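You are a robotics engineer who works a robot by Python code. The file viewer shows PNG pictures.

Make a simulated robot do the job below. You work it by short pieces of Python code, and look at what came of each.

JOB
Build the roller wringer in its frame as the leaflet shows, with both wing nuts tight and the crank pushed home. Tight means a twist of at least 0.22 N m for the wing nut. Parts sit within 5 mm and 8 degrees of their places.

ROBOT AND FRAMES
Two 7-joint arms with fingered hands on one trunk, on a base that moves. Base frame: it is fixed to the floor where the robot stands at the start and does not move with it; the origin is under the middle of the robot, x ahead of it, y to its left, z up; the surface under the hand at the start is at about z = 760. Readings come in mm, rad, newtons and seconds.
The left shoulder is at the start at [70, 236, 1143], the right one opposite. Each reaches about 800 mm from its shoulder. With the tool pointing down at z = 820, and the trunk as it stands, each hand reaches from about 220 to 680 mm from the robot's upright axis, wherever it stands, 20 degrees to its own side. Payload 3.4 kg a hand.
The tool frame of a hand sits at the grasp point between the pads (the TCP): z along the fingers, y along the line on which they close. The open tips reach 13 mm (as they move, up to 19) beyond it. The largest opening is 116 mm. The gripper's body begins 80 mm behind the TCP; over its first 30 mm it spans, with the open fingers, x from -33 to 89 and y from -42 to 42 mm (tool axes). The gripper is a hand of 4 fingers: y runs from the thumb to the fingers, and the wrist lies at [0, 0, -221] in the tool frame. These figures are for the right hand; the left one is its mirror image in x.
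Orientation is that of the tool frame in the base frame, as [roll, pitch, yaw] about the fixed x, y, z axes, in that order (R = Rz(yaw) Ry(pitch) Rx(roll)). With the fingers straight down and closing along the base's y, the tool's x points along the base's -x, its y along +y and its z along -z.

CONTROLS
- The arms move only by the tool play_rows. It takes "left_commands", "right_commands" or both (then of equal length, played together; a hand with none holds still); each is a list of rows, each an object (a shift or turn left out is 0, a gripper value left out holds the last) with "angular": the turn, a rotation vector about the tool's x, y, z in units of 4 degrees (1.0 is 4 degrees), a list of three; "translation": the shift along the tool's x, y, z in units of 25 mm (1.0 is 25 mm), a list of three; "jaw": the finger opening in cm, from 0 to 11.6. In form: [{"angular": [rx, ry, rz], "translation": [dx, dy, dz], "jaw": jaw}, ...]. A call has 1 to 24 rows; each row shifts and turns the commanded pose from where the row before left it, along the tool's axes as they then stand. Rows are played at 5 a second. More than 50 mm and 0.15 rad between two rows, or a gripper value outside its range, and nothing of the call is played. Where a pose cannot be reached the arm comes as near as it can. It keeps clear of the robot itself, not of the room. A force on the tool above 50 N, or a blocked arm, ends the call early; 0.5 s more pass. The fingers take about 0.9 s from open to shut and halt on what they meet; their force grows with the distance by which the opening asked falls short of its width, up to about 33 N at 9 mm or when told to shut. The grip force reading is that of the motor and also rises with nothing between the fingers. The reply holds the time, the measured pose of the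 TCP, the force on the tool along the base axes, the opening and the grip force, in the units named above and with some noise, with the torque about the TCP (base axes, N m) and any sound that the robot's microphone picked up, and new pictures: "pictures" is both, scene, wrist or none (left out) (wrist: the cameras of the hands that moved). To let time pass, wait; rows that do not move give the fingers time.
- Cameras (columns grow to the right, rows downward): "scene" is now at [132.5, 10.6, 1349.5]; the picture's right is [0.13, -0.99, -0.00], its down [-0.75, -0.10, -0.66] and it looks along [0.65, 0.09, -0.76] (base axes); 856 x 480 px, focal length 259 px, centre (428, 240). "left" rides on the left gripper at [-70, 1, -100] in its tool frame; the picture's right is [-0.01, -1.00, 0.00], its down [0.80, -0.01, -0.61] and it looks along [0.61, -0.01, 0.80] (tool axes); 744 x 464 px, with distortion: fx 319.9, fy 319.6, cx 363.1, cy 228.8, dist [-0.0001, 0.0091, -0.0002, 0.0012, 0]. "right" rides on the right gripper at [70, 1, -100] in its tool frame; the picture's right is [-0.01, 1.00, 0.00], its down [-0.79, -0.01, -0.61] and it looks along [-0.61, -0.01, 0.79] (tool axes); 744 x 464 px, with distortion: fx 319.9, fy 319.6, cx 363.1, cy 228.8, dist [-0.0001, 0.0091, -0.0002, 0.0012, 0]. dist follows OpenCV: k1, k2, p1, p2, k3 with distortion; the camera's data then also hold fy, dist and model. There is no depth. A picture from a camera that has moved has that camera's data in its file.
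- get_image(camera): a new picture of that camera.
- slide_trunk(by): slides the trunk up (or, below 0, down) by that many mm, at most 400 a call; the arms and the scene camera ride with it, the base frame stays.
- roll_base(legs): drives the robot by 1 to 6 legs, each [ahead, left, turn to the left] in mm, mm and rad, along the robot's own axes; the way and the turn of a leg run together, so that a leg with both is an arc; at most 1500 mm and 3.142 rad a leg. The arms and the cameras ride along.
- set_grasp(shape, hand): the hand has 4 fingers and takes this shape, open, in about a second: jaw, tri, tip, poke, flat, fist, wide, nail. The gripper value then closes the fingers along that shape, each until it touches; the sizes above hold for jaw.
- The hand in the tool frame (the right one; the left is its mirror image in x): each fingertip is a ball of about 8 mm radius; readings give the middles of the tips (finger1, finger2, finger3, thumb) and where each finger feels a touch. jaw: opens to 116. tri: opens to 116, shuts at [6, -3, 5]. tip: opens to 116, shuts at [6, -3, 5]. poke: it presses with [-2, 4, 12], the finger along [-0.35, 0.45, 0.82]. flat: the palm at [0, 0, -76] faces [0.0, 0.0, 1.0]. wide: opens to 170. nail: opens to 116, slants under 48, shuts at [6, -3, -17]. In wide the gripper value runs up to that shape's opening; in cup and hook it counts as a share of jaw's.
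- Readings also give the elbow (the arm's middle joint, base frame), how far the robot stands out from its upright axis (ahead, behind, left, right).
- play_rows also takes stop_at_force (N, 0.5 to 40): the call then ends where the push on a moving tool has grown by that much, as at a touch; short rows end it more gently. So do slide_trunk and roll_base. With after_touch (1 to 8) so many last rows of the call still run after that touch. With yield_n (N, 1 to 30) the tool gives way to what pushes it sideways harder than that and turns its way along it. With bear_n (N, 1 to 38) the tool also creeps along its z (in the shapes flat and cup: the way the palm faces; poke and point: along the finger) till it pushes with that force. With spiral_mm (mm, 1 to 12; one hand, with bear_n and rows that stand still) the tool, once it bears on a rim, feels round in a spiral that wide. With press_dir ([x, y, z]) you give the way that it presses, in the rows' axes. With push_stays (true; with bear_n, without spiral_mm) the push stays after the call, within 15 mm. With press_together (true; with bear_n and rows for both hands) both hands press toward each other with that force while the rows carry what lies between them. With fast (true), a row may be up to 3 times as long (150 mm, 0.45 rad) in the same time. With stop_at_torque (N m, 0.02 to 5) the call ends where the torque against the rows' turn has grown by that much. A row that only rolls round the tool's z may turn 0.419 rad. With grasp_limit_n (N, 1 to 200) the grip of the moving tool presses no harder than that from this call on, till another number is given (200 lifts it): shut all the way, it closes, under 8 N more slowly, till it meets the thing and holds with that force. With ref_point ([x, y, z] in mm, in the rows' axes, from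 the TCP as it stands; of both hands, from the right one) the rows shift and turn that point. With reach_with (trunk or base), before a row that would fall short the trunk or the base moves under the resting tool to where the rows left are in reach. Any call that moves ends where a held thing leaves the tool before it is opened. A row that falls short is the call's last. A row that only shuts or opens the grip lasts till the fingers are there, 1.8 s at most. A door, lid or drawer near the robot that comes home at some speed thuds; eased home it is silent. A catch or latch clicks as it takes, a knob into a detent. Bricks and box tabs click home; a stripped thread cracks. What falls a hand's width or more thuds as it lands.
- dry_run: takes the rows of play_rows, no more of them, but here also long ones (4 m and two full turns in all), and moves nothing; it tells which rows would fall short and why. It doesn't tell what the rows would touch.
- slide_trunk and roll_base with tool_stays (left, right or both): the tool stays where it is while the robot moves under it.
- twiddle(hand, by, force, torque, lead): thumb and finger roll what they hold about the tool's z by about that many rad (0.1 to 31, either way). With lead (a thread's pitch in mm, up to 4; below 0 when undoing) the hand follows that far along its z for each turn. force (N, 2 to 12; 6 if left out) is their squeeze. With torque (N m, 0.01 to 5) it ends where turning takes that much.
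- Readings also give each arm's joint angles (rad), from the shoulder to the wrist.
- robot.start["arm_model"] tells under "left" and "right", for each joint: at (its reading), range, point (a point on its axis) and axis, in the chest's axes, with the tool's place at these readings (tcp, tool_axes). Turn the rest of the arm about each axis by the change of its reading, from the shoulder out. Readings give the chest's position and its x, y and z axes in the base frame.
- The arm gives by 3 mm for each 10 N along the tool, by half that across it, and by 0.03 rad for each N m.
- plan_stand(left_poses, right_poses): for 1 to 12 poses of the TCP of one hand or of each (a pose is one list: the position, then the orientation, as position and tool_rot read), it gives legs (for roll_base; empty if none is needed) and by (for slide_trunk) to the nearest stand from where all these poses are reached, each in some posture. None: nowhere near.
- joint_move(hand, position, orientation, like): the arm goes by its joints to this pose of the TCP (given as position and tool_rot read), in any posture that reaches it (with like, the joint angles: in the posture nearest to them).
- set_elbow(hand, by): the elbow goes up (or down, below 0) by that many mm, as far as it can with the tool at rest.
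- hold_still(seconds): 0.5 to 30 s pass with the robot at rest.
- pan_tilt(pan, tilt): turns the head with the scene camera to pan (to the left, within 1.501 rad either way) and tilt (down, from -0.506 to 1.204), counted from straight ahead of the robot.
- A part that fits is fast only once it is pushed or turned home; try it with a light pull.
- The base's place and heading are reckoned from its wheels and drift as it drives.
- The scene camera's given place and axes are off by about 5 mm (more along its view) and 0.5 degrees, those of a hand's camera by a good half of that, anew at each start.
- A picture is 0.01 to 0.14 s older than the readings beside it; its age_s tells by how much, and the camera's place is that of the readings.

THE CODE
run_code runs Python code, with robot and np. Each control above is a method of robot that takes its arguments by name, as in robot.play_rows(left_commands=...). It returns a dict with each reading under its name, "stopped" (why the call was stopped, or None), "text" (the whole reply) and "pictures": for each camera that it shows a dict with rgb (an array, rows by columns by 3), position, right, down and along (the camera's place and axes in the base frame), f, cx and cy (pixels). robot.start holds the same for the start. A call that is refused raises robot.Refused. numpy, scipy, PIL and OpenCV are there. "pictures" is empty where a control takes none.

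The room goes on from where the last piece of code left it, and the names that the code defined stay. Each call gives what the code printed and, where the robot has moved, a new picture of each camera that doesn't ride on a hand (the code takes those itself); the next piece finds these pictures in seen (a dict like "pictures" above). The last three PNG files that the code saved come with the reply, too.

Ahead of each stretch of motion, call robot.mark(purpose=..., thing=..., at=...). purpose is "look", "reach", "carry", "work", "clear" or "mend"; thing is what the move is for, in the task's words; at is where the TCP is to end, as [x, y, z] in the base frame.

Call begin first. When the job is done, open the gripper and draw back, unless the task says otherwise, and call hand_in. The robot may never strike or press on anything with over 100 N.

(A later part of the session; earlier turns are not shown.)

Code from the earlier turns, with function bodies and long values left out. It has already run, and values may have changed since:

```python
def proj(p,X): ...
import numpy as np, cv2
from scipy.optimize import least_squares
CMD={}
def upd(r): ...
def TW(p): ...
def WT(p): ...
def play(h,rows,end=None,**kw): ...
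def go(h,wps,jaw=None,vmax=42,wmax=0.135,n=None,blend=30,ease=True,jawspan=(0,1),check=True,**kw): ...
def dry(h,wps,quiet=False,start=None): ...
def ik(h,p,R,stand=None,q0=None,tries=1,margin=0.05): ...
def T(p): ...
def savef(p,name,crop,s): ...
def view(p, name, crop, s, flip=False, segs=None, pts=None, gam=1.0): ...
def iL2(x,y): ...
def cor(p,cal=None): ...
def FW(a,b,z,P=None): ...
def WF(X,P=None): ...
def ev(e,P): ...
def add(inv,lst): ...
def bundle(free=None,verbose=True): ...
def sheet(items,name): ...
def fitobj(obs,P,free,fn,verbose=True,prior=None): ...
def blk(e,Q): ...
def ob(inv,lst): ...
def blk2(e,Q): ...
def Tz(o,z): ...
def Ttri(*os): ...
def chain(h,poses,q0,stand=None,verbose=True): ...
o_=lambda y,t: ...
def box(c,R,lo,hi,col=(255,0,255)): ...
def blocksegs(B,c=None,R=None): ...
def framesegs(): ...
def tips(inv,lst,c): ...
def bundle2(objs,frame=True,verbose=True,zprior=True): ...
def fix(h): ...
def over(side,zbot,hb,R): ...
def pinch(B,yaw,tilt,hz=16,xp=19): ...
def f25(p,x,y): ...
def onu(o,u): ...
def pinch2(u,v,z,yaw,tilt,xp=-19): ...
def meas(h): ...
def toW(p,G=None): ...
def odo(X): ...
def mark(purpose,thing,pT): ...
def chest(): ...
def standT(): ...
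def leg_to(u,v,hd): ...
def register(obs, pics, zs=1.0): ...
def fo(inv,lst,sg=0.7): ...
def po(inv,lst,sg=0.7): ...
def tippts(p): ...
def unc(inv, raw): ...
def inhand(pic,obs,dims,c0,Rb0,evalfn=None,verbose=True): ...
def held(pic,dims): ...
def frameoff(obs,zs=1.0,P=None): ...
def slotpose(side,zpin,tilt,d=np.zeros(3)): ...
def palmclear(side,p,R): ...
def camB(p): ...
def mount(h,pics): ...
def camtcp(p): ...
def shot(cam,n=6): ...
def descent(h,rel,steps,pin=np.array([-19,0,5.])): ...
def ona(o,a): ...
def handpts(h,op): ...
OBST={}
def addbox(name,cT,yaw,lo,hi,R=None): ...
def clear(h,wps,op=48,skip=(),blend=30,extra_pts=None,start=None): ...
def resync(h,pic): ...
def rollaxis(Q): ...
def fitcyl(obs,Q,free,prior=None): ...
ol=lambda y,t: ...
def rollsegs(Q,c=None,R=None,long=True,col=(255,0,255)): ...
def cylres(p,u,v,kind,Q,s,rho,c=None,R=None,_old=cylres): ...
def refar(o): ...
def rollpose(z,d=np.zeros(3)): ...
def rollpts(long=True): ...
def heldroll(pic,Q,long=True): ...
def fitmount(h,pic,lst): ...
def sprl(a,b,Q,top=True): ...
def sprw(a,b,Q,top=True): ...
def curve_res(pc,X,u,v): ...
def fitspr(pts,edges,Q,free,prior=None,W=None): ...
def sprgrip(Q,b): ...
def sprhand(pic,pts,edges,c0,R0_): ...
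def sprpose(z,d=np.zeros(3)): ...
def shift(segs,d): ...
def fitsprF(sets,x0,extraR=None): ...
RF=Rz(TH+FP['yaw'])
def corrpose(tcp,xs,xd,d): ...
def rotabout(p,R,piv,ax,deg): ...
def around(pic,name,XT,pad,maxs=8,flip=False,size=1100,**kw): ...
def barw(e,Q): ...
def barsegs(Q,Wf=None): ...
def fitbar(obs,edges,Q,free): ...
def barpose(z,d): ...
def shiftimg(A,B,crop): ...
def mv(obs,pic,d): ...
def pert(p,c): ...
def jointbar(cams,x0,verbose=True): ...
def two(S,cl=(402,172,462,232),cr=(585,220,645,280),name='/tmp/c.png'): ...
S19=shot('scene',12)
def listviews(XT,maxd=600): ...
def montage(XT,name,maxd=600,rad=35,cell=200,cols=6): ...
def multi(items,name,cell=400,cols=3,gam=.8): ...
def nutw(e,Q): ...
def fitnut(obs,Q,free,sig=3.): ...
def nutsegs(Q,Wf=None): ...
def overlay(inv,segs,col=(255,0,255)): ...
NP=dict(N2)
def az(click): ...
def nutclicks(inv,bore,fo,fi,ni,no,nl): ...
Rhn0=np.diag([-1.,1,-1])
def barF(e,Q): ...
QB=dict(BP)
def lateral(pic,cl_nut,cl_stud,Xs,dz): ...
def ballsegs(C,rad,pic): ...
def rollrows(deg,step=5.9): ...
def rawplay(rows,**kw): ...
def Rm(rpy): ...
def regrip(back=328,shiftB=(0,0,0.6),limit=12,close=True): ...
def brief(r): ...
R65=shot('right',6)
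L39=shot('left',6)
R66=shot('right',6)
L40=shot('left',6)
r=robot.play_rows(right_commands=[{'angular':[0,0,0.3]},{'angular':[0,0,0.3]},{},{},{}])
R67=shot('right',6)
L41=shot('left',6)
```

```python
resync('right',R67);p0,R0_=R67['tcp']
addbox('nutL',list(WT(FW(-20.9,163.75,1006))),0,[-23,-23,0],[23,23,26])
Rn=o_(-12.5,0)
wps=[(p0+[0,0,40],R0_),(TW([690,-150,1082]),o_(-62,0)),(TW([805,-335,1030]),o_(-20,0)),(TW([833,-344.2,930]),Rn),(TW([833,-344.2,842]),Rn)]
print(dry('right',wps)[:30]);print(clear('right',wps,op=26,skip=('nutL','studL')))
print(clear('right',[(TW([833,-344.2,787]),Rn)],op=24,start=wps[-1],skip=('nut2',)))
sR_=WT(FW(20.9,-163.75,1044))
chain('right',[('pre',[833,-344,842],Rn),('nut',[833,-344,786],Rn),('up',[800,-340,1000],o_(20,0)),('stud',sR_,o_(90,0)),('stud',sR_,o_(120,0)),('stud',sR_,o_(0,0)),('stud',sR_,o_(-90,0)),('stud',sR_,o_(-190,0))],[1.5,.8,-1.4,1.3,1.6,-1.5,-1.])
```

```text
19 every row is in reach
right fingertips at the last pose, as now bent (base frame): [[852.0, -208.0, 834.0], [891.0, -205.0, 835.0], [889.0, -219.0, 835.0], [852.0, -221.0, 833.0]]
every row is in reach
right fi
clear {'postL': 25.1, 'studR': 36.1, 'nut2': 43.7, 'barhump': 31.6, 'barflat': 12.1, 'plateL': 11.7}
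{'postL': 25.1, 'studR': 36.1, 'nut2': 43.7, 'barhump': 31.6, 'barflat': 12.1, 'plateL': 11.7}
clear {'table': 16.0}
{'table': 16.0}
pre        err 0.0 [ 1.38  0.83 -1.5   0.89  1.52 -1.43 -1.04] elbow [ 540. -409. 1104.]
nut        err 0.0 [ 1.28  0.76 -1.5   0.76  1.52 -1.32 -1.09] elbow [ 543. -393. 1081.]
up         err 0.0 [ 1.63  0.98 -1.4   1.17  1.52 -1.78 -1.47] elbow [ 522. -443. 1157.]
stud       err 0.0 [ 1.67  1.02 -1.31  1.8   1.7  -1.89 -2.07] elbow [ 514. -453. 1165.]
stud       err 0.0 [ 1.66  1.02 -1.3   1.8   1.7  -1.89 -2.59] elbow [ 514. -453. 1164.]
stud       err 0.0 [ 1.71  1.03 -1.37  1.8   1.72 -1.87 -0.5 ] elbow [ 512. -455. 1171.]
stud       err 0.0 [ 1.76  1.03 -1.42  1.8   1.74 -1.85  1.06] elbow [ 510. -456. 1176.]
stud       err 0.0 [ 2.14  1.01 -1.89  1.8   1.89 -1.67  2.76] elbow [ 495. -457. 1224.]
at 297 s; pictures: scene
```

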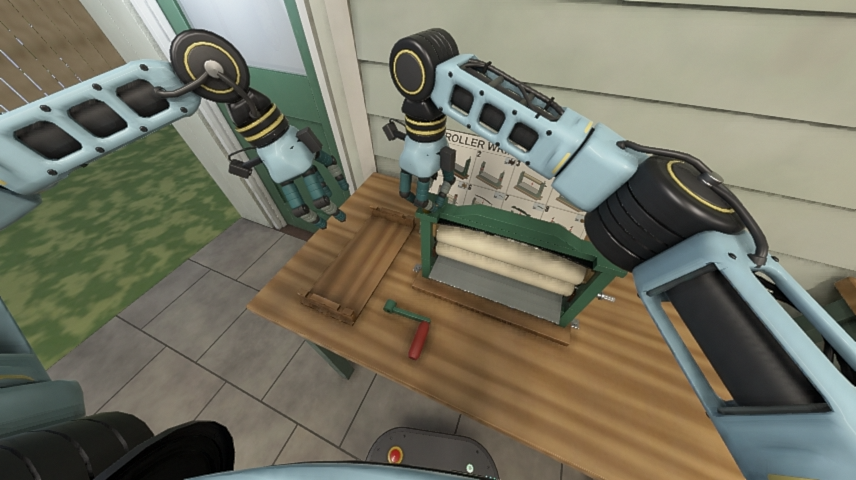

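```python
mark('clear','wing nut',WT(p0)+[0,0,40])
r=play('right',[{'jaw':2.4}],CMD['right'],grasp_limit_n=12)
R68=shot('right',4);resync('right',R68)
wps[0]=(R68['tcp'][0]+[0,0,40],R68['tcp'][1])
mark('reach','wing nut',[833,-344.2,842])
r=go('right',wps)
R69=shot('right',8);L42=shot('left',6)
view(R68,'/tmp/c.png',(292,120,432,290),4,True,gam=.8)
iR69=unc(view(cor(R69),'/tmp/a.png',(292,90,442,230),7,True,segs=nutsegs(NP),gam=.75),R69)
iL42=view(L42,'/tmp/b.png',(330,245,410,315),11,True,gam=.7)
print(WT(R69['tcp'][0]))
```

```text
> right joints allow a turn about the tool's z of: [1.222, -4.538]
right T [ 633.82  111.77 1031.34] z [-0.0, -0.008, -1.0] y [0.946, -0.325, 0.003] F [-0.16 -0.99 -1.2 ] M [-0.03, -0.02, 0.01] open 23.4 gf 0.0 q [1.658, -0.08, -1.304, 1.018, 1.503, -1.843, 1.693] t 298.4
  > right joints allow a turn about the tool's z of: [4.014, -1.92]
right T [ 830.02 -347.66  837.04] z [-0.004, 0.007, -1.0] y [0.222, 0.975, 0.006] F [-0.44 -0.23 -0.1 ] M [0.01, 0.01, -0.04] open 23.7 gf 0.1 q [1.396, 0.86, -1.56, 0.93, 1.56, -1.403, -1.018] t 303.2
[ 827.61 -346.22  838.88]
at 303 s; pictures: scene, c.png, a.png, b.png
```

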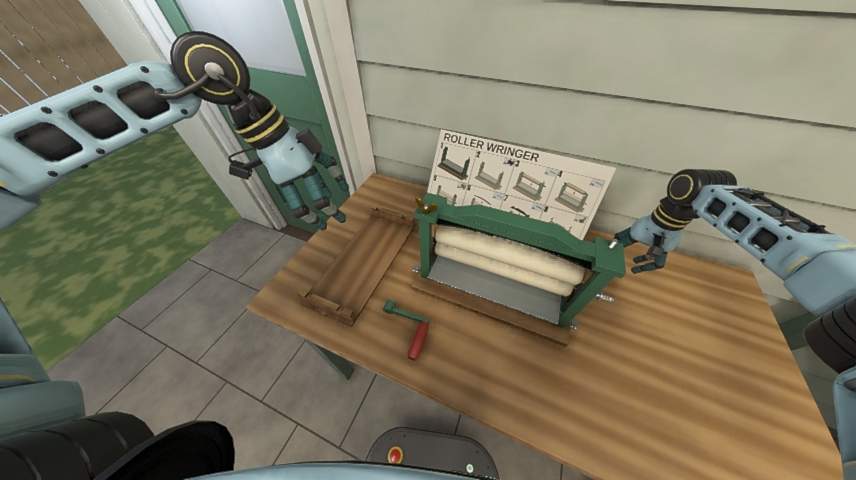

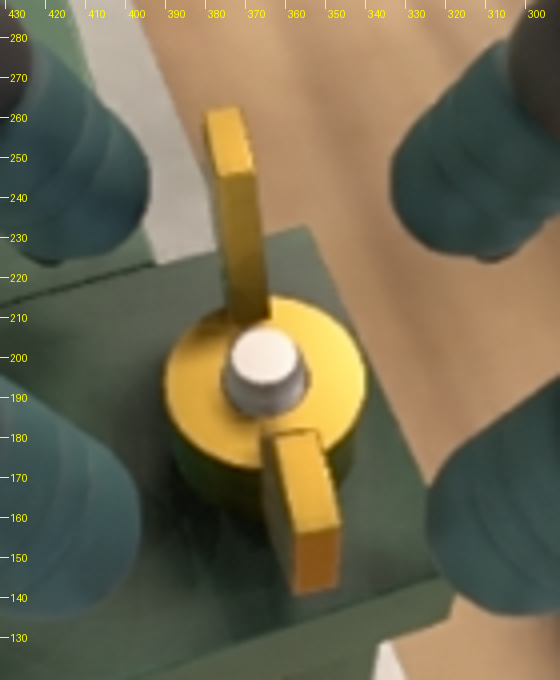

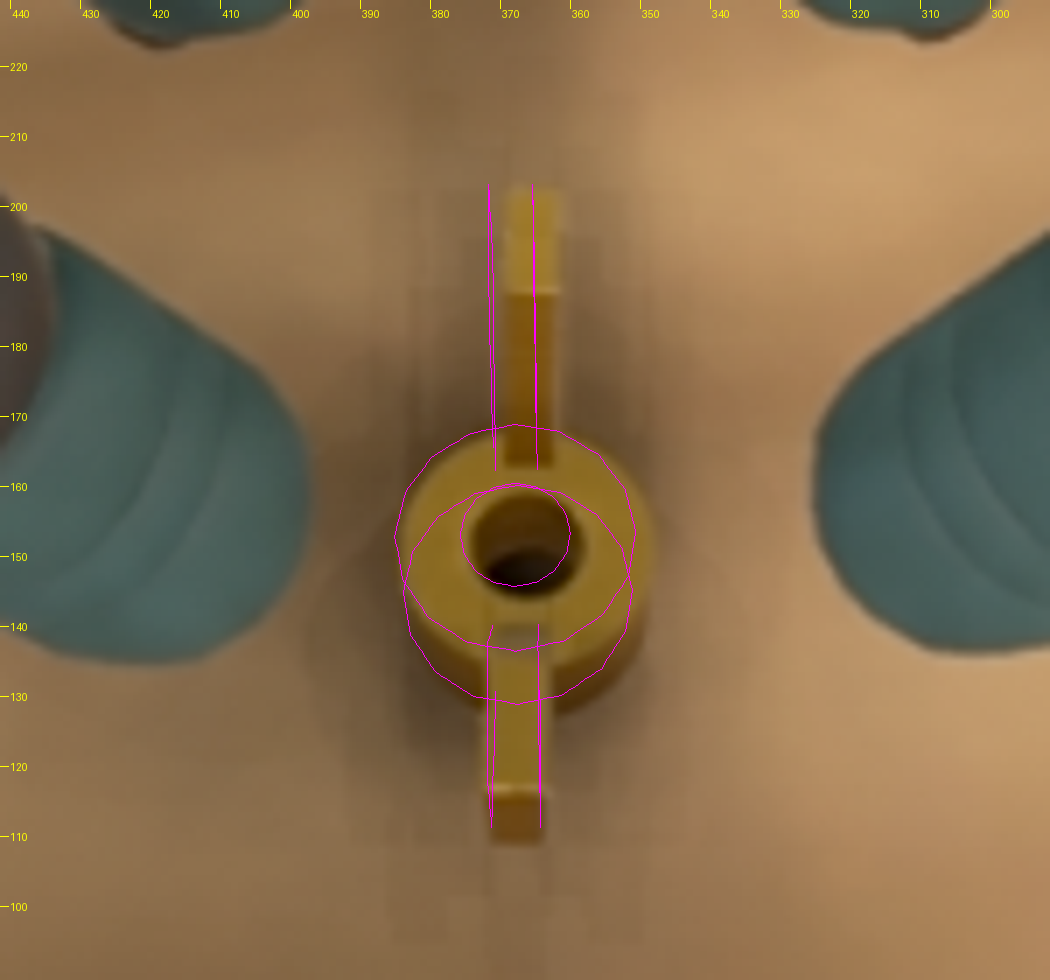

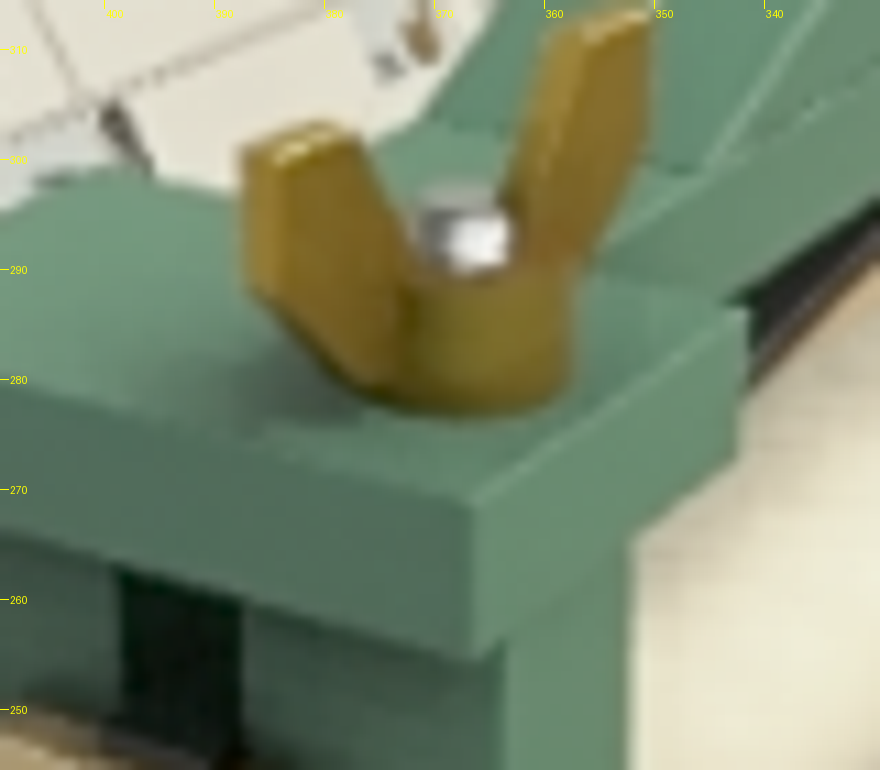

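```python
oN=ob(iR69,[(527,546,'(0,0,h)'),(536,189,'(x2,0,H)'),(533,290,'(x1,0,H)'),(519,657,'(-x1,0,H)'),(516,790,'(-x2,0,H)'),(517,845,'(-x2,0,h2)'),(470,546,'(0,rb,h)'),(584,546,'(0,-rb,h)'),(401,546,'(0,R,h)'),(655,546,'(0,-R,h)')])
Nb=fitobj(oN,dict(NP),['u','v','yaw','z'],nutw)
resync('right',R69)
Rn=o_(Nb['yaw'],0);Pg=(TW([Nb['u'],Nb['v'],np.clip(Nb['z'],763,766)+22.5]),Rn)
mark('reach','wing nut',WT(Pg[0]))
r=go('right',[Pg],jaw=1.6,vmax=18)
R70=shot('right',8)
iR70=unc(view(cor(R70),'/tmp/a.png',(282,120,452,290),6,True,segs=nutsegs(Nb),gam=.7),R70)
print(WT(R70['tcp'][0]),R70['tcp'][1].T@(nutw('(0,0,0)',Nb)-R70['tcp'][0]))
```

```text
{'u': 831.99, 'v': -344.72, 'z': 765.13, 'yaw': -14.66, 'h': 11.1, 'H': 24.9, 'x1': 13.9, 'x2': 22.8, 'h2': 13.77, 'x0': 7.22, 'tw': 1.7, 'R': 9.2, 'h0': 2.87, 'rb': 4.2} rms 0.28 max 0.64
  > right joints allow a turn about the tool's z of: [4.014, -1.92]
right T [ 836.48 -343.31  786.44] z [0.003, 0.001, -1.0] y [0.249, 0.968, 0.002] F [-0.46 -0.33  0.3 ] M [-0.01, -0.01, 0.01] open 16.1 gf 0.0 q [1.297, 0.768, -1.548, 0.784, 1.552, -1.307, -1.042] t 304.8
[ 833.63 -343.77  789.08] [ 1.39 -1.36 23.94]
at 305 s; pictures: scene, a.png
```

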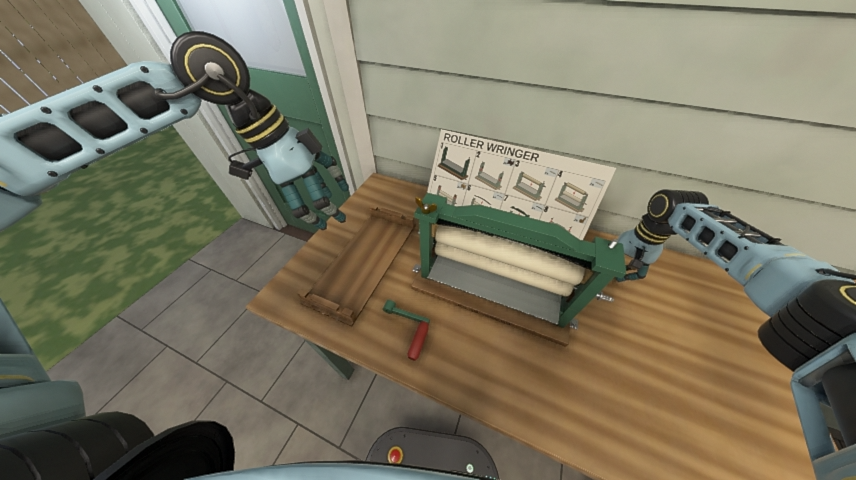

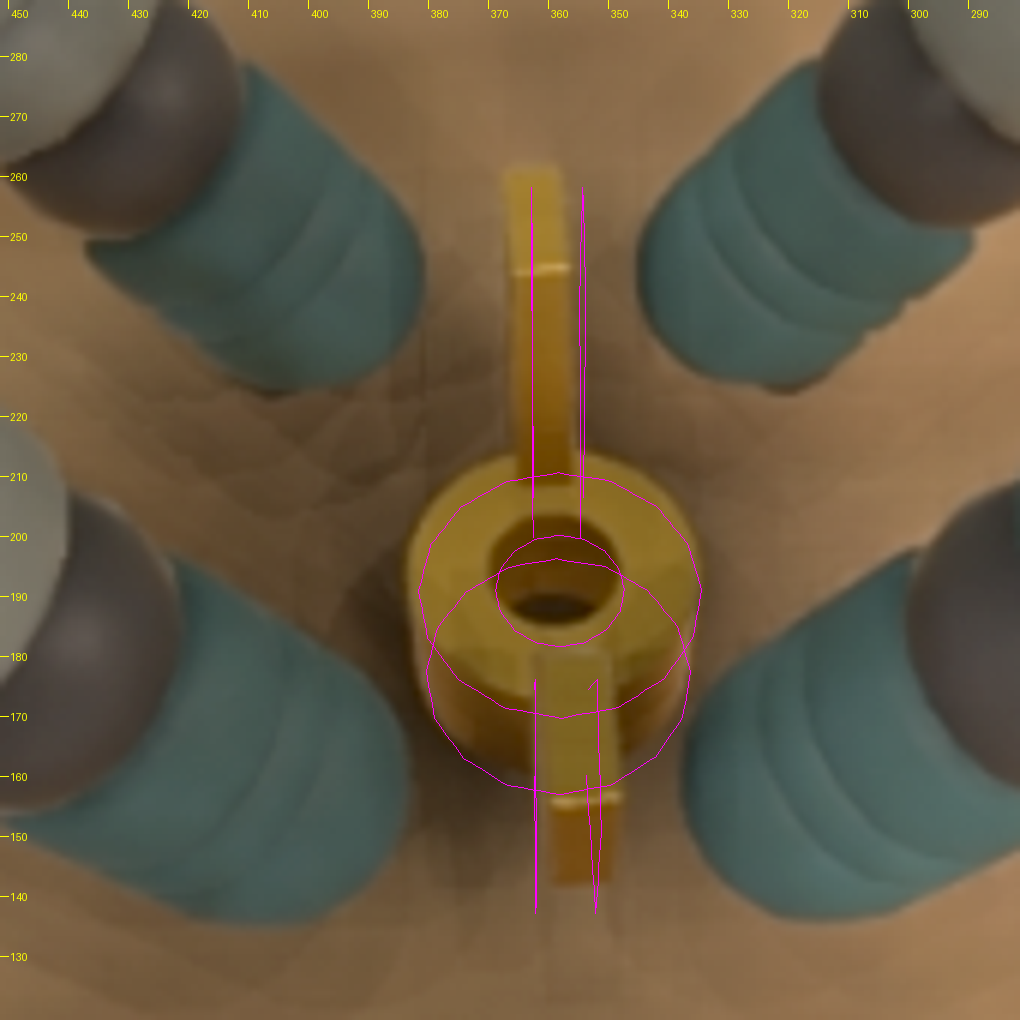

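```python
DT=np.array([2.3,-0.6,-2.])
def truesync(pic): CMD['right']=(pic['tcp'][0]-pic['tcp'][1]@DT,pic['tcp'][1]);return CMD['right']
p0,R0_=truesync(R70)
Ph=(TW([674.5,-216.7,1022.4+23+8]),o_(137,0))
wps=[(p0+[0,0,50],o_(-8,0)),(TW([805,-338,990]),o_(45,0)),(TW([715,-262,1082]),o_(115,0)),Ph]
OBST.pop('nut2')
c_=clear('right',wps,op=4,extra_pts=np.array([[0,0,14,10.]]));t_=dry('right',wps)
if min(v for k,v in c_.items() if k not in('table','studR'))>15 and t_.startswith('every'):
    mark('carry','wing nut',WT(Ph[0]))
    r=play('right',[{'jaw':0}],CMD['right'],grasp_limit_n=12)
    r=go('right',wps,wmax=0.145)
    R71=shot('right',8);S21=shot('scene',12);L43=shot('left',8)
    iR71=view(R71,'/tmp/a.png',(222,0,502,300),3.5,True,gam=.8)
    iS21=view(S21,'/tmp/b.png',(585,210,645,270),15,False,gam=.7)
    iL43=view(L43,'/tmp/c.png',(265,335,310,385),18,True,gam=.7)
    print(WT(R71['tcp'][0]),WT(Ph[0]))
```

```text
clear {'postR': 36.6, 'studR': 8.6, 'table': 3.1, 'barhump': 42.3, 'barflat': 32.2, 'plateR': 23.3}
22 every row is in reach
right fingertips at the last pose, as now bent (base frame): [[709.0, -130.0, 1047.0], [677.0, -109.0, 1046.0], [695.0, -84.0, 1047.0], [727.0, -104.0, 1046.0]]
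  > right_touch: [[18.8, 1.9, 3.6], [-18.4, 1.7, 4.5], [-18.7, -1.5, 4.4], [19.6, -1.7, 4.0]]
  > right joints allow a turn about the tool's z of: [4.014, -1.92]
right T [ 836.91 -343.78  785.94] z [0.003, 0.001, -1.0] y [0.249, 0.968, 0.002] F [-0.15 -0.28 -0.4 ] M [-0.02, -0.01, -0.01] open 1.3 gf 12.4 q [1.297, 0.766, -1.548, 0.778, 1.552, -1.307, -1.045] t 306.0
  > right_touch: [[19.0, 2.4, 3.8], [-18.6, 3.4, 3.9], [-19.1, -1.9, 3.5], [19.5, -2.0, 4.2]]
  > right joints allow a turn about the tool's z of: [5.934, 0.0]
right T [ 673.81 -214.73 1051.64] z [-0.0, -0.003, -1.0] y [-0.686, -0.727, 0.003] F [ 0.51  0.02 -0.4 ] M [-0.02, -0.01, -0.01] open 0.9 gf 12.3 q [1.752, 1.023, -1.393, 1.808, 1.744, -1.871, -2.875] t 310.8
[ 676.72 -215.4  1054.09] [ 674.5 -216.7 1053.4]
at 311 s; pictures: scene, a.png, b.png, c.png
```

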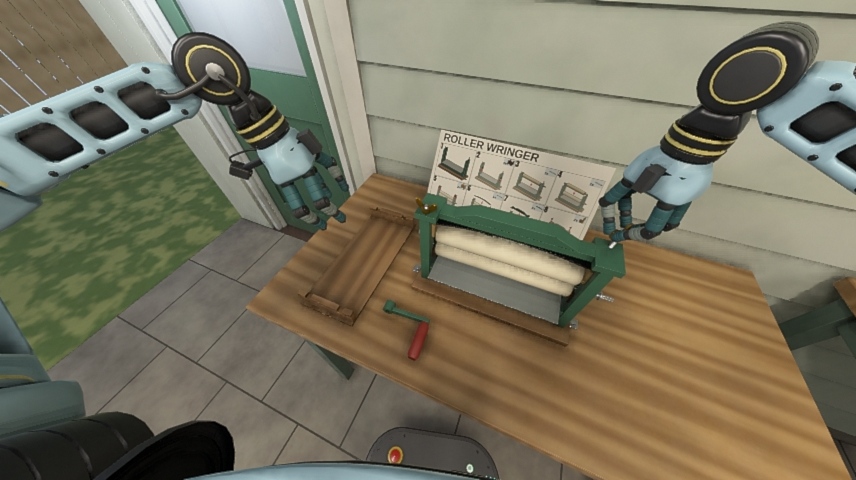

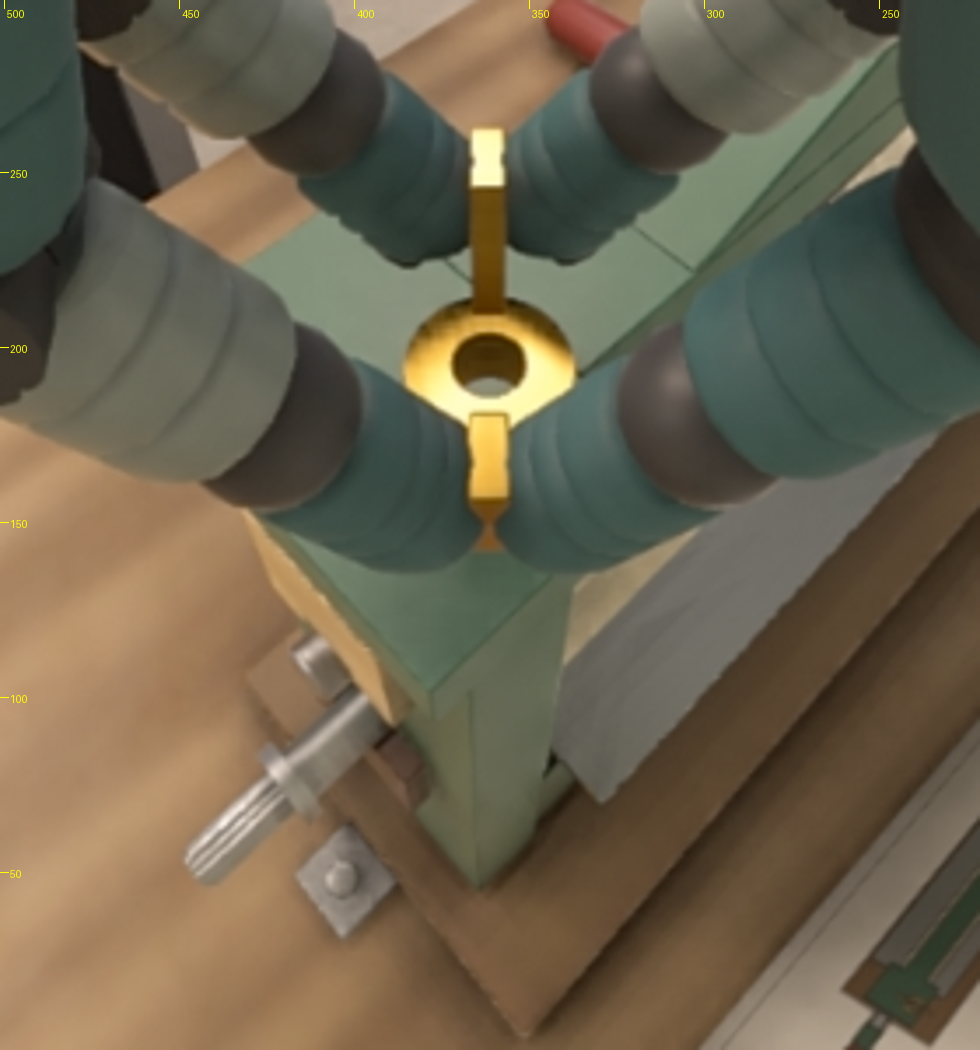

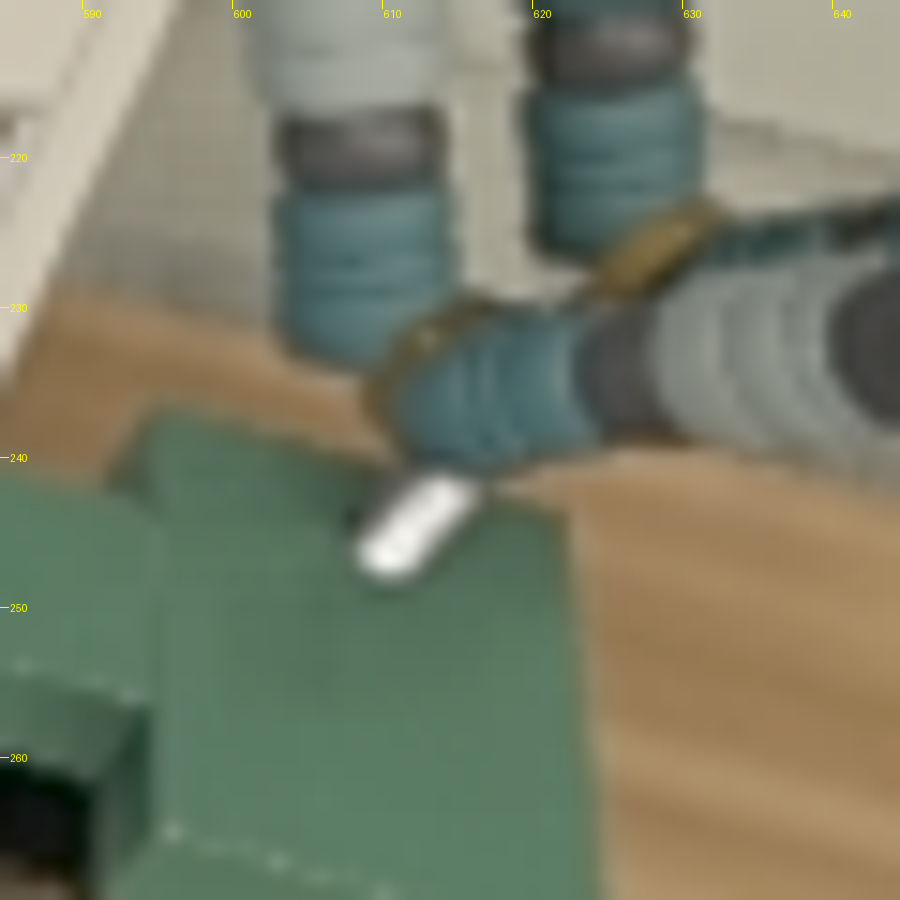

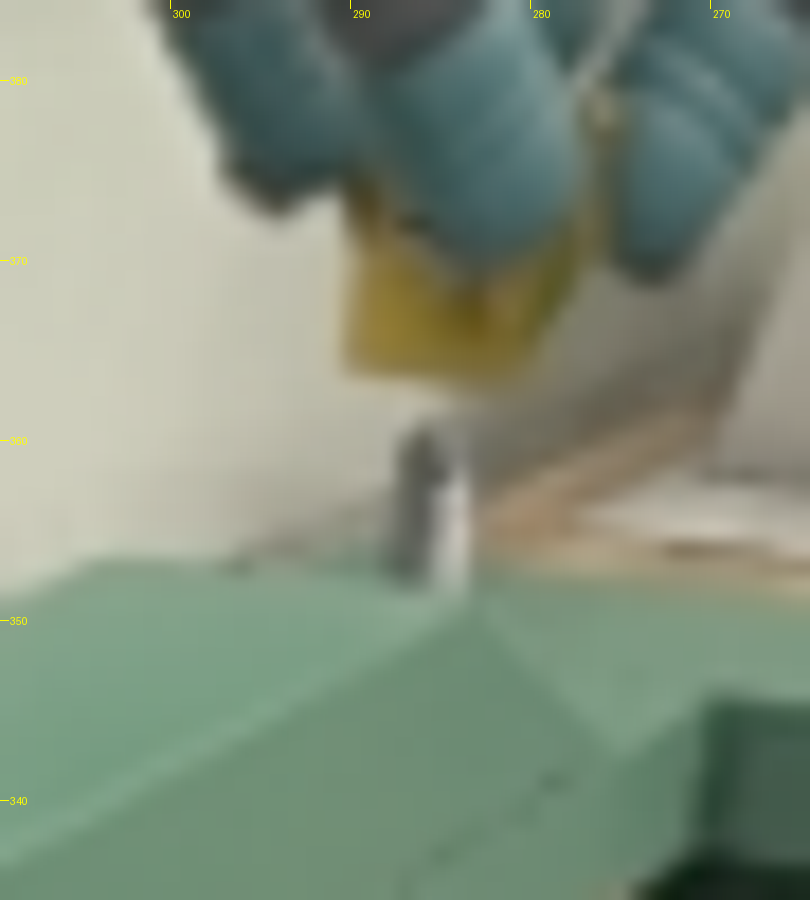

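```python
oN71=ob(iR71,[(489,365,'(0,0,h)'),(488,128,'(x2,0,H)'),(487,186,'(x1,0,H)'),(489,413,'(-x1,0,H)'),(488,499,'(-x2,0,H)'),(489,549,'(-x2,0,h2)')])
hn,Rhn=inhand(R71,oN71,NP,np.array([0,0,23.]),Rhn0)
QB.update(L1=114.0,w=15.2)
ptsB=ob(iR71,[(433,688,'(Lo,W,tp)'),(694,272,'(L1,w,tp)')])
lns=ob(iR71,[(243,268,('(Li,-W,tp)','(Lo,-W,tp)')),(323,211,('(Li,-W,tp)','(Lo,-W,tp)')),(267,527,('(Lo,W,tp)','(Lo,-W,tp)')),(548,581,('(Li,W,tp)','(Lo,W,tp)')),(445,260,('(Li,w,tp)','(Li,-w,tp)')),(470,283,('(Li,w,tp)','(Li,-w,tp)')),(636,228,('(L1,w,tp)','(L1,-w,tp)')),(584,371,('(L1,w,tp)','(Li,w,tp)'))])
def fitlines(pts,lns,Q,free,fn):
    def f(x):
        P=dict(Q);P.update(zip(free,x));r=[]
        for p,u,v,e in pts: r+=list(proj(cor(p),fn(e,P))[0]-[u,v])
        for p,u,v,(e0,e1) in lns:
            A,B=fn(e0,P),fn(e1,P);r.append(curve_res(cor(p),[A+t*(B-A) for t in np.linspace(-.3,1.3,41)],u,v))
        return np.array(r)
    s=least_squares(f,[Q[k] for k in free],loss='soft_l1');P=dict(Q);P.update(zip(free,[float(x) for x in s.x]));print({k:round(P[k],2) for k in free},np.round(s.fun,1));return P
Q=fitlines(ptsB,lns,QB,['a','b','dz','dy'],barF)
p0,R0_=R71['tcp'];print('nut base - hole top',RF.T@(p0+R0_@hn-barF('(Lh,yh,tp+15)',Q)))
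JL,dLc=lateral(L43,iL43(444,368),iL43(438,425),FW(20.9,-163.75,1021.4),0);print(JL,dLc)
iS=view(S19,'/tmp/b.png',(600,230,625,255),30,False,gam=.7)
```

```text
in hand [ 0.43 -0.05 22.34 -0.53  0.56 -0.63] rms 0.2200924021130459
{'a': 4.21, 'b': -3.04, 'dz': 4.43, 'dy': -0.14} [-0.2 -0.9  0.2 -0.8 -0.9 -0.2 -4.6  0.2  0.1 -0.2  0.6 -0.5]
nut base - hole top [-1.43  2.8   5.92]
[[ 0.58  0.2  -0.08]
 [ 0.06 -0.09  0.64]] [-0.33  3.17]
at 311 s; pictures: b.png
```

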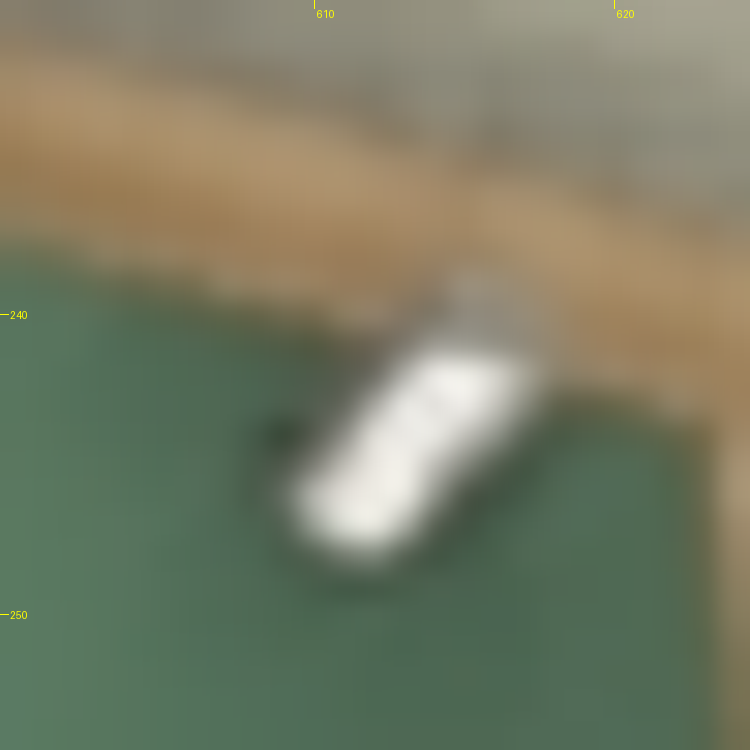

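```python
resync('right',R71)
P1=(p0+RF@np.array([0.8,-2.5,-2.0]),R0_);P2=(P1[0]+[0,0,-17],R0_)
r=go('right',[P1,P2],n=10,blend=1,stop_at_force=3)
R72=shot('right',8);L44=shot('left',8)
iR72=view(R72,'/tmp/a.png',(292,120,432,290),6,True,gam=.8)
iL44=view(L44,'/tmp/c.png',(265,335,310,385),18,True,gam=.7)
print(WT(R72['tcp'][0]),WT(P2[0]),WT(p0))
```

```text
> right_touch: [[19.1, 1.7, 3.8], [-19.0, 1.8, 3.6], [-19.2, -1.7, 3.5], [17.9, -1.8, 3.6]]
  > right joints allow a turn about the tool's z of: [5.934, 0.0]
  > stopped in row 10 (right hand): the force on the tool changed by as much as was asked; the commanded pose now lies on the row's line, as far along as the tool got
right T [ 674.48 -218.79 1037.24] z [-0.002, -0.002, -1.0] y [-0.688, -0.726, 0.003] F [ 0.05 -1.63 -0.3 ] M [-0.06, -0.04, -0.01] open 1.3 gf 11.9 q [1.719, 1.042, -1.4, 1.826, 1.721, -1.841, -2.882] t 313.2
[ 675.24 -218.57 1037.75] [ 677.5  -217.9  1035.09] [ 676.72 -215.4  1054.09]
at 313 s; pictures: scene, a.png, c.png
```

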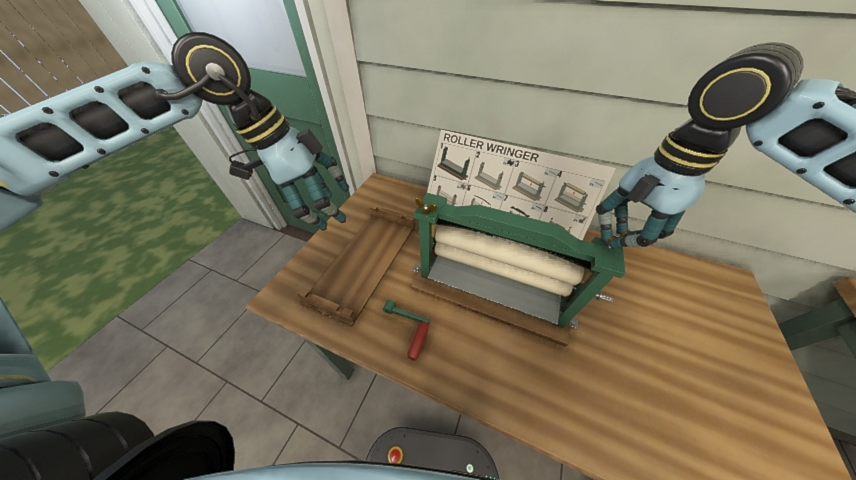

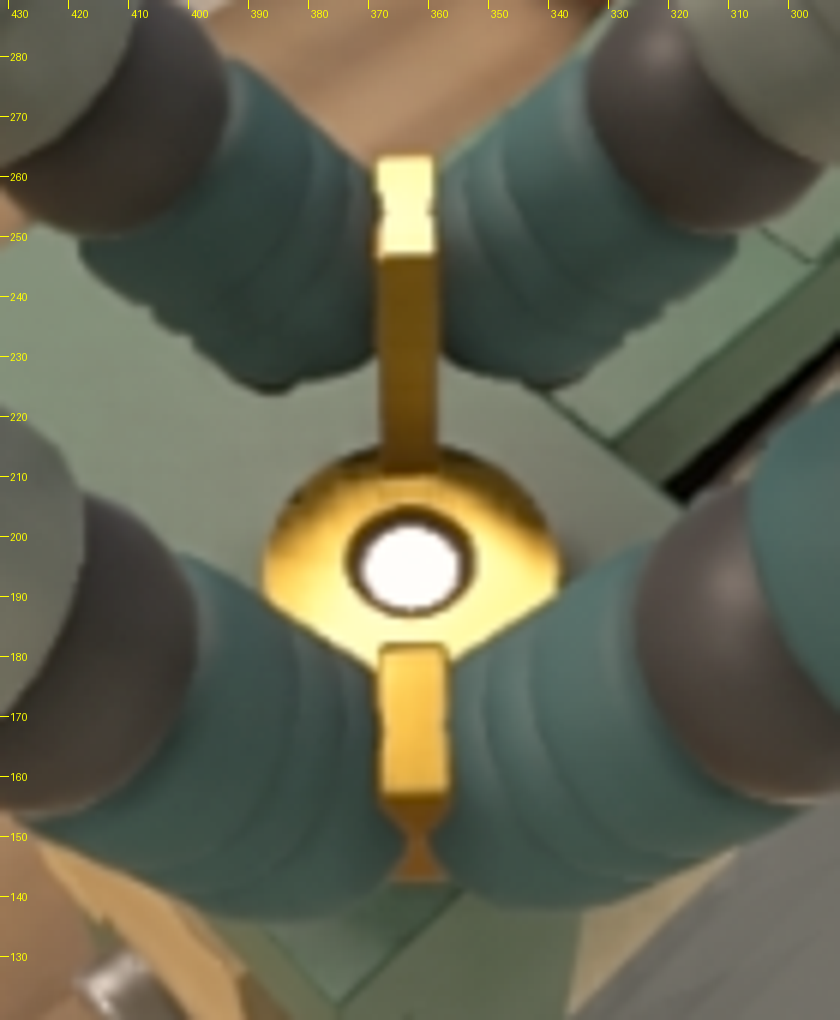

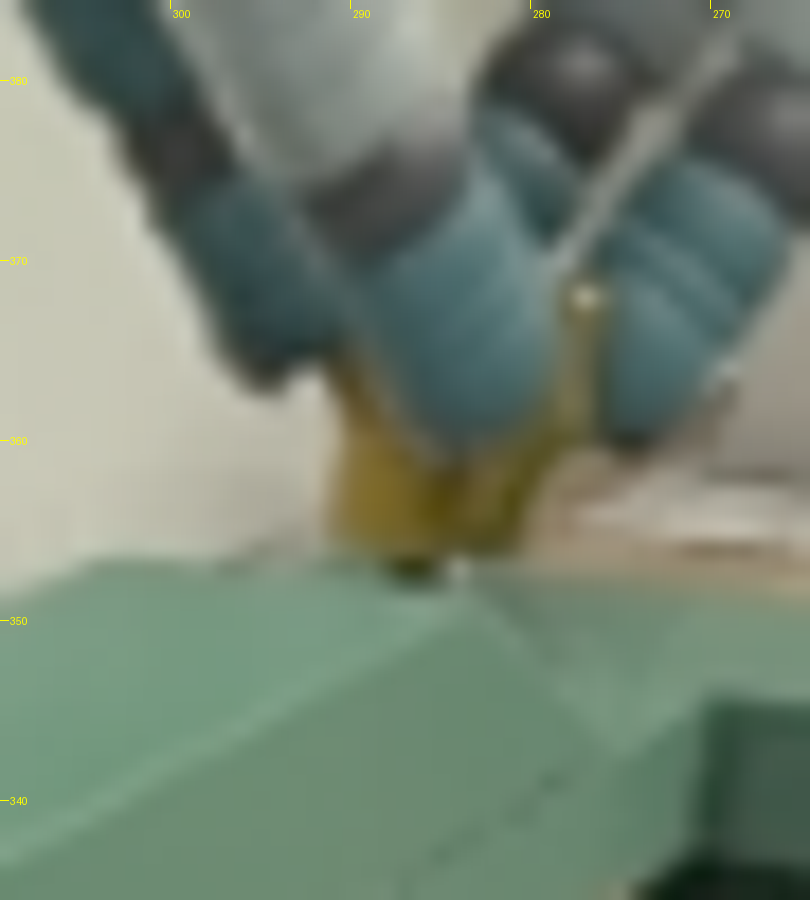

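```python
mark('work','wing nut',WT(meas('right')[0]))
r=robot.play_rows(right_commands=rollrows(330),bear_n=3,stop_at_torque=0.15);upd(r);brief(r)
R73=shot('right',4);view(R73,'/tmp/a.png',(292,120,432,290),4,True,gam=.8)
if r['stopped'] is None and abs(r['right_force'][2])<8:
    F=np.array(r['right_force'])
    r=regrip(back=330,shiftB=(F[0]*.1,F[1]*.1,0.3))
    r=robot.play_rows(right_commands=[{},{}]+rollrows(330),stop_at_torque=0.12);upd(r);brief(r)
R74=shot('right',4);L45=shot('left',6)
iR74=view(R74,'/tmp/b.png',(292,120,432,290),6,True,gam=.8)
view(L45,'/tmp/c.png',(265,335,310,385),14,True,gam=.7);print(r['right_fingertips'])
```

```text
None t 317.1 T [ 675.2 -218.3 1035.6] F [-1.6, -5.2, 1.8] M [-0.04, 0.01, 0.03] open 1.7 gf 12.3 q7 2.882 [[19.0, 2.2, 3.8], [-19.5, 2.1, 3.6], [-19.6, -1.3, 4.6], [19.8, -1.9, 4.4]] []
None t 323.7 T [ 675.7 -217.1 1034.5] F [0.2, 0.0, 0.5] M [0.03, 0.03, 0.0] open 19.9 gf 0.0 q7 -2.875 None []
None t 327.9 T [ 674.8 -219.  1032.7] F [-1.0, 1.3, 0.3] M [-0.02, -0.02, 0.02] open 10.4 gf 12.4 q7 2.883 [[17.3, -0.9, 1.9], [-19.7, 10.2, 3.8], [-16.5, 4.3, 2.9], [19.5, -8.0, 3.3]] []
[[19.2, 3.3, 1.8], [-19.4, 14.6, 3.4], [-19.0, -2.2, 1.6], [19.0, -12.7, 3.2]]
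at 328 s; pictures: scene, a.png, b.png, c.png
```

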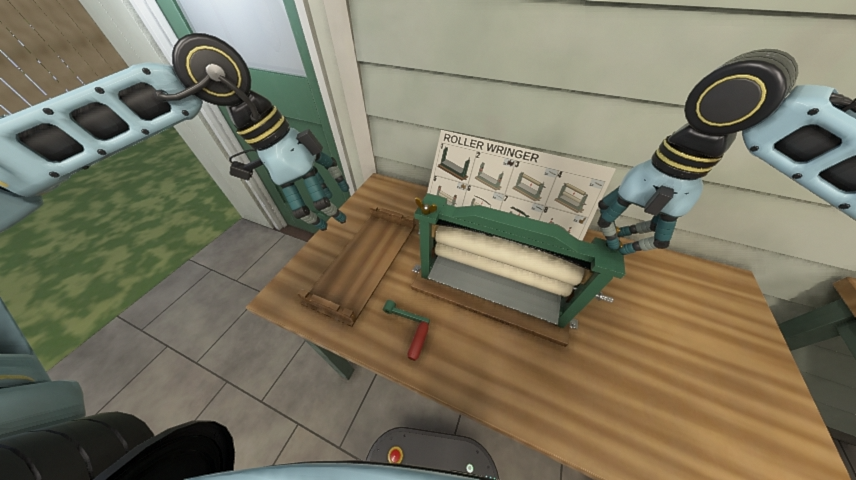

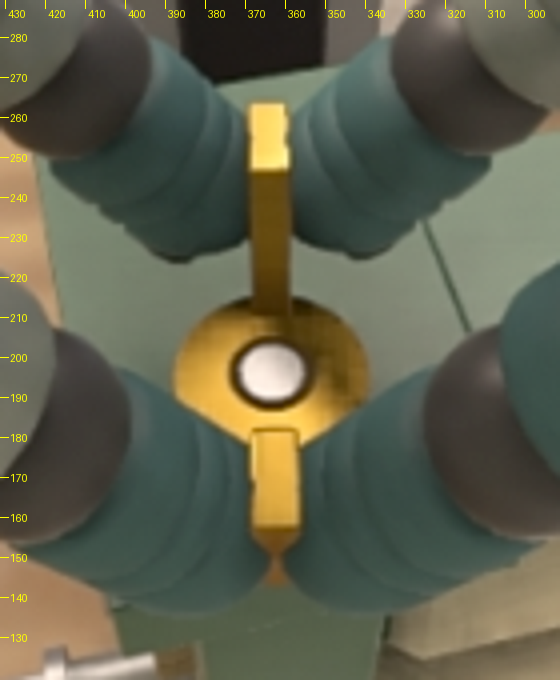

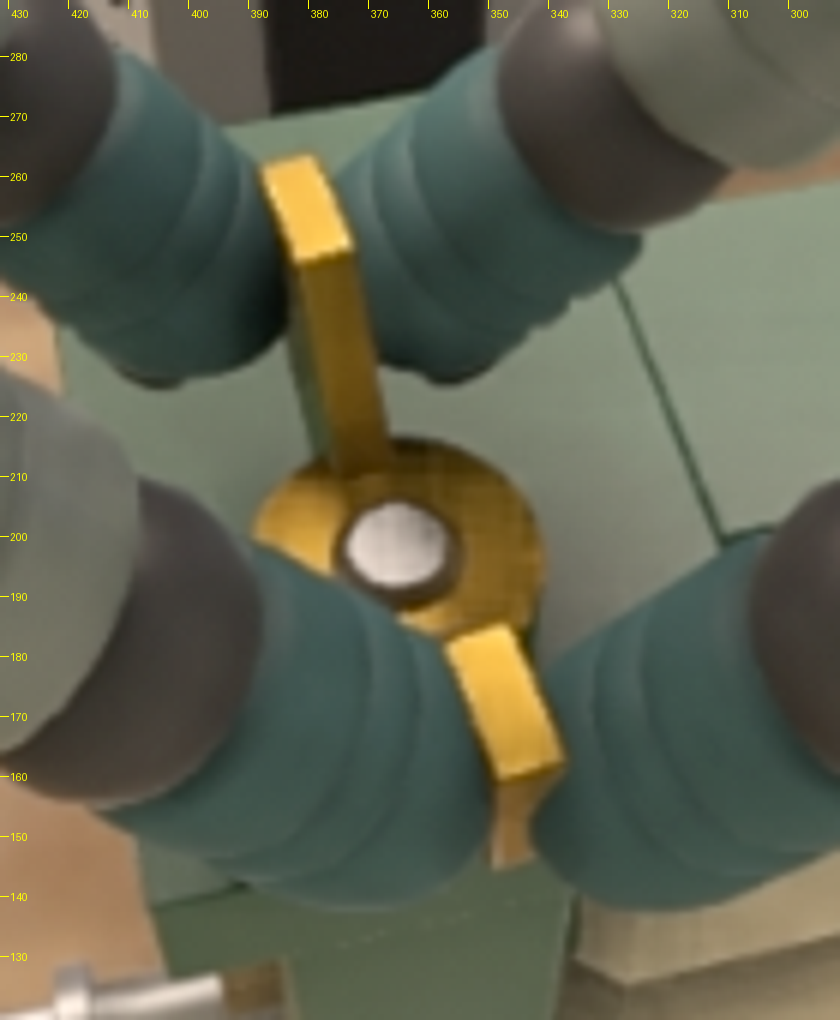

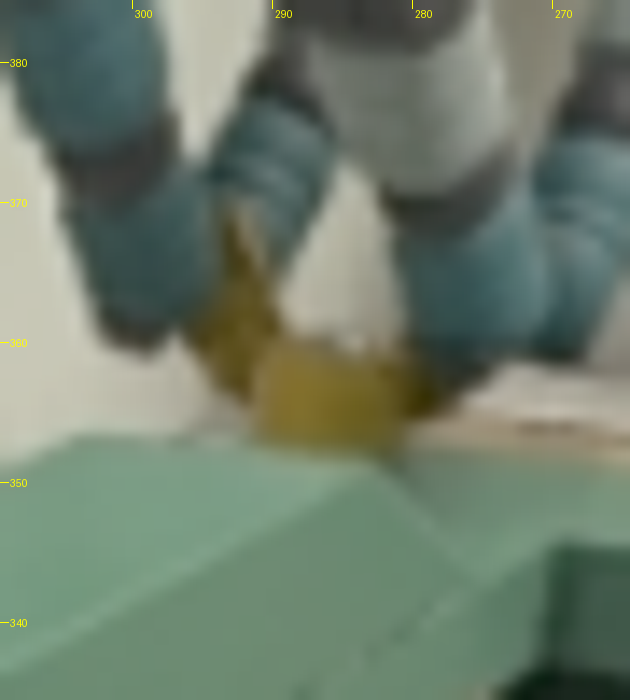

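```python
r=regrip(back=197,shiftB=(0,0,-0.8))
r=robot.play_rows(right_commands=rollrows(197),stop_at_torque=0.12);upd(r);brief(r);print(r['right_fingertips'])
R75=shot('right',4);view(R75,'/tmp/a.png',(292,120,432,290),4,True,gam=.8)
ft=np.array(r['right_fingertips']);lag=np.degrees(np.arctan2((ft[1,1]+ft[2,1])/2-(ft[0,1]+ft[3,1])/2,38));print('lag',lag)
if r['stopped'] is None and lag<4:
    r=regrip(back=330,shiftB=(0,0,-0.9))
    r=robot.play_rows(right_commands=[{},{}]+rollrows(330),stop_at_torque=0.12);upd(r);brief(r)
R76=shot('right',4);L46=shot('left',6)
iR76=view(R76,'/tmp/b.png',(292,120,432,290),6,True,gam=.8)
view(L46,'/tmp/c.png',(265,335,310,385),14,True,gam=.7);print(r['right_fingertips'])
```

```text
None t 333.9 T [ 674.8 -219.6 1032.1] F [0.2, -1.2, -0.8] M [-0.01, -0.04, 0.02] open 5.3 gf 11.8 q7 -0.559 [[19.2, 3.9, 1.4], [-18.0, -0.8, 4.0], [-18.4, -4.6, 4.1], [18.2, -1.6, 3.3]] []
None t 336.5 T [ 673.4 -218.3 1031.3] F [-3.6, -3.1, -0.2] M [0.0, -0.04, -0.02] open 5.3 gf 11.5 q7 2.873 [[19.0, 3.4, 2.3], [-18.5, 0.9, 3.5], [-19.0, -3.1, 4.1], [17.8, -1.6, 2.0]] []
[[20.0, 9.4, 2.0], [-18.4, 5.9, 4.9], [-18.8, -8.4, 3.7], [18.1, -6.6, 3.4]]
lag -3.9891683504321143
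None t 343.1 T [ 674.  -218.1 1032.8] F [-0.1, 0.6, -1.6] M [0.01, -0.02, -0.04] open 19.3 gf 0.0 q7 -2.876 None []
None t 347.3 T [ 674.5 -219.3 1031.2] F [-5.8, -1.8, -0.7] M [-0.01, -0.04, 0.02] open 11.3 gf 11.6 q7 2.883 [[16.7, -4.5, 3.8], [-19.4, 8.8, 3.3], [-15.8, 4.7, 2.9], [20.3, -10.7, 3.8]] []
[[19.0, -0.3, 4.4], [-18.9, 16.1, 2.8], [-19.1, 0.2, 1.7], [17.9, -16.3, 4.0]]
at 347 s; pictures: scene, a.png, b.png, c.png
```

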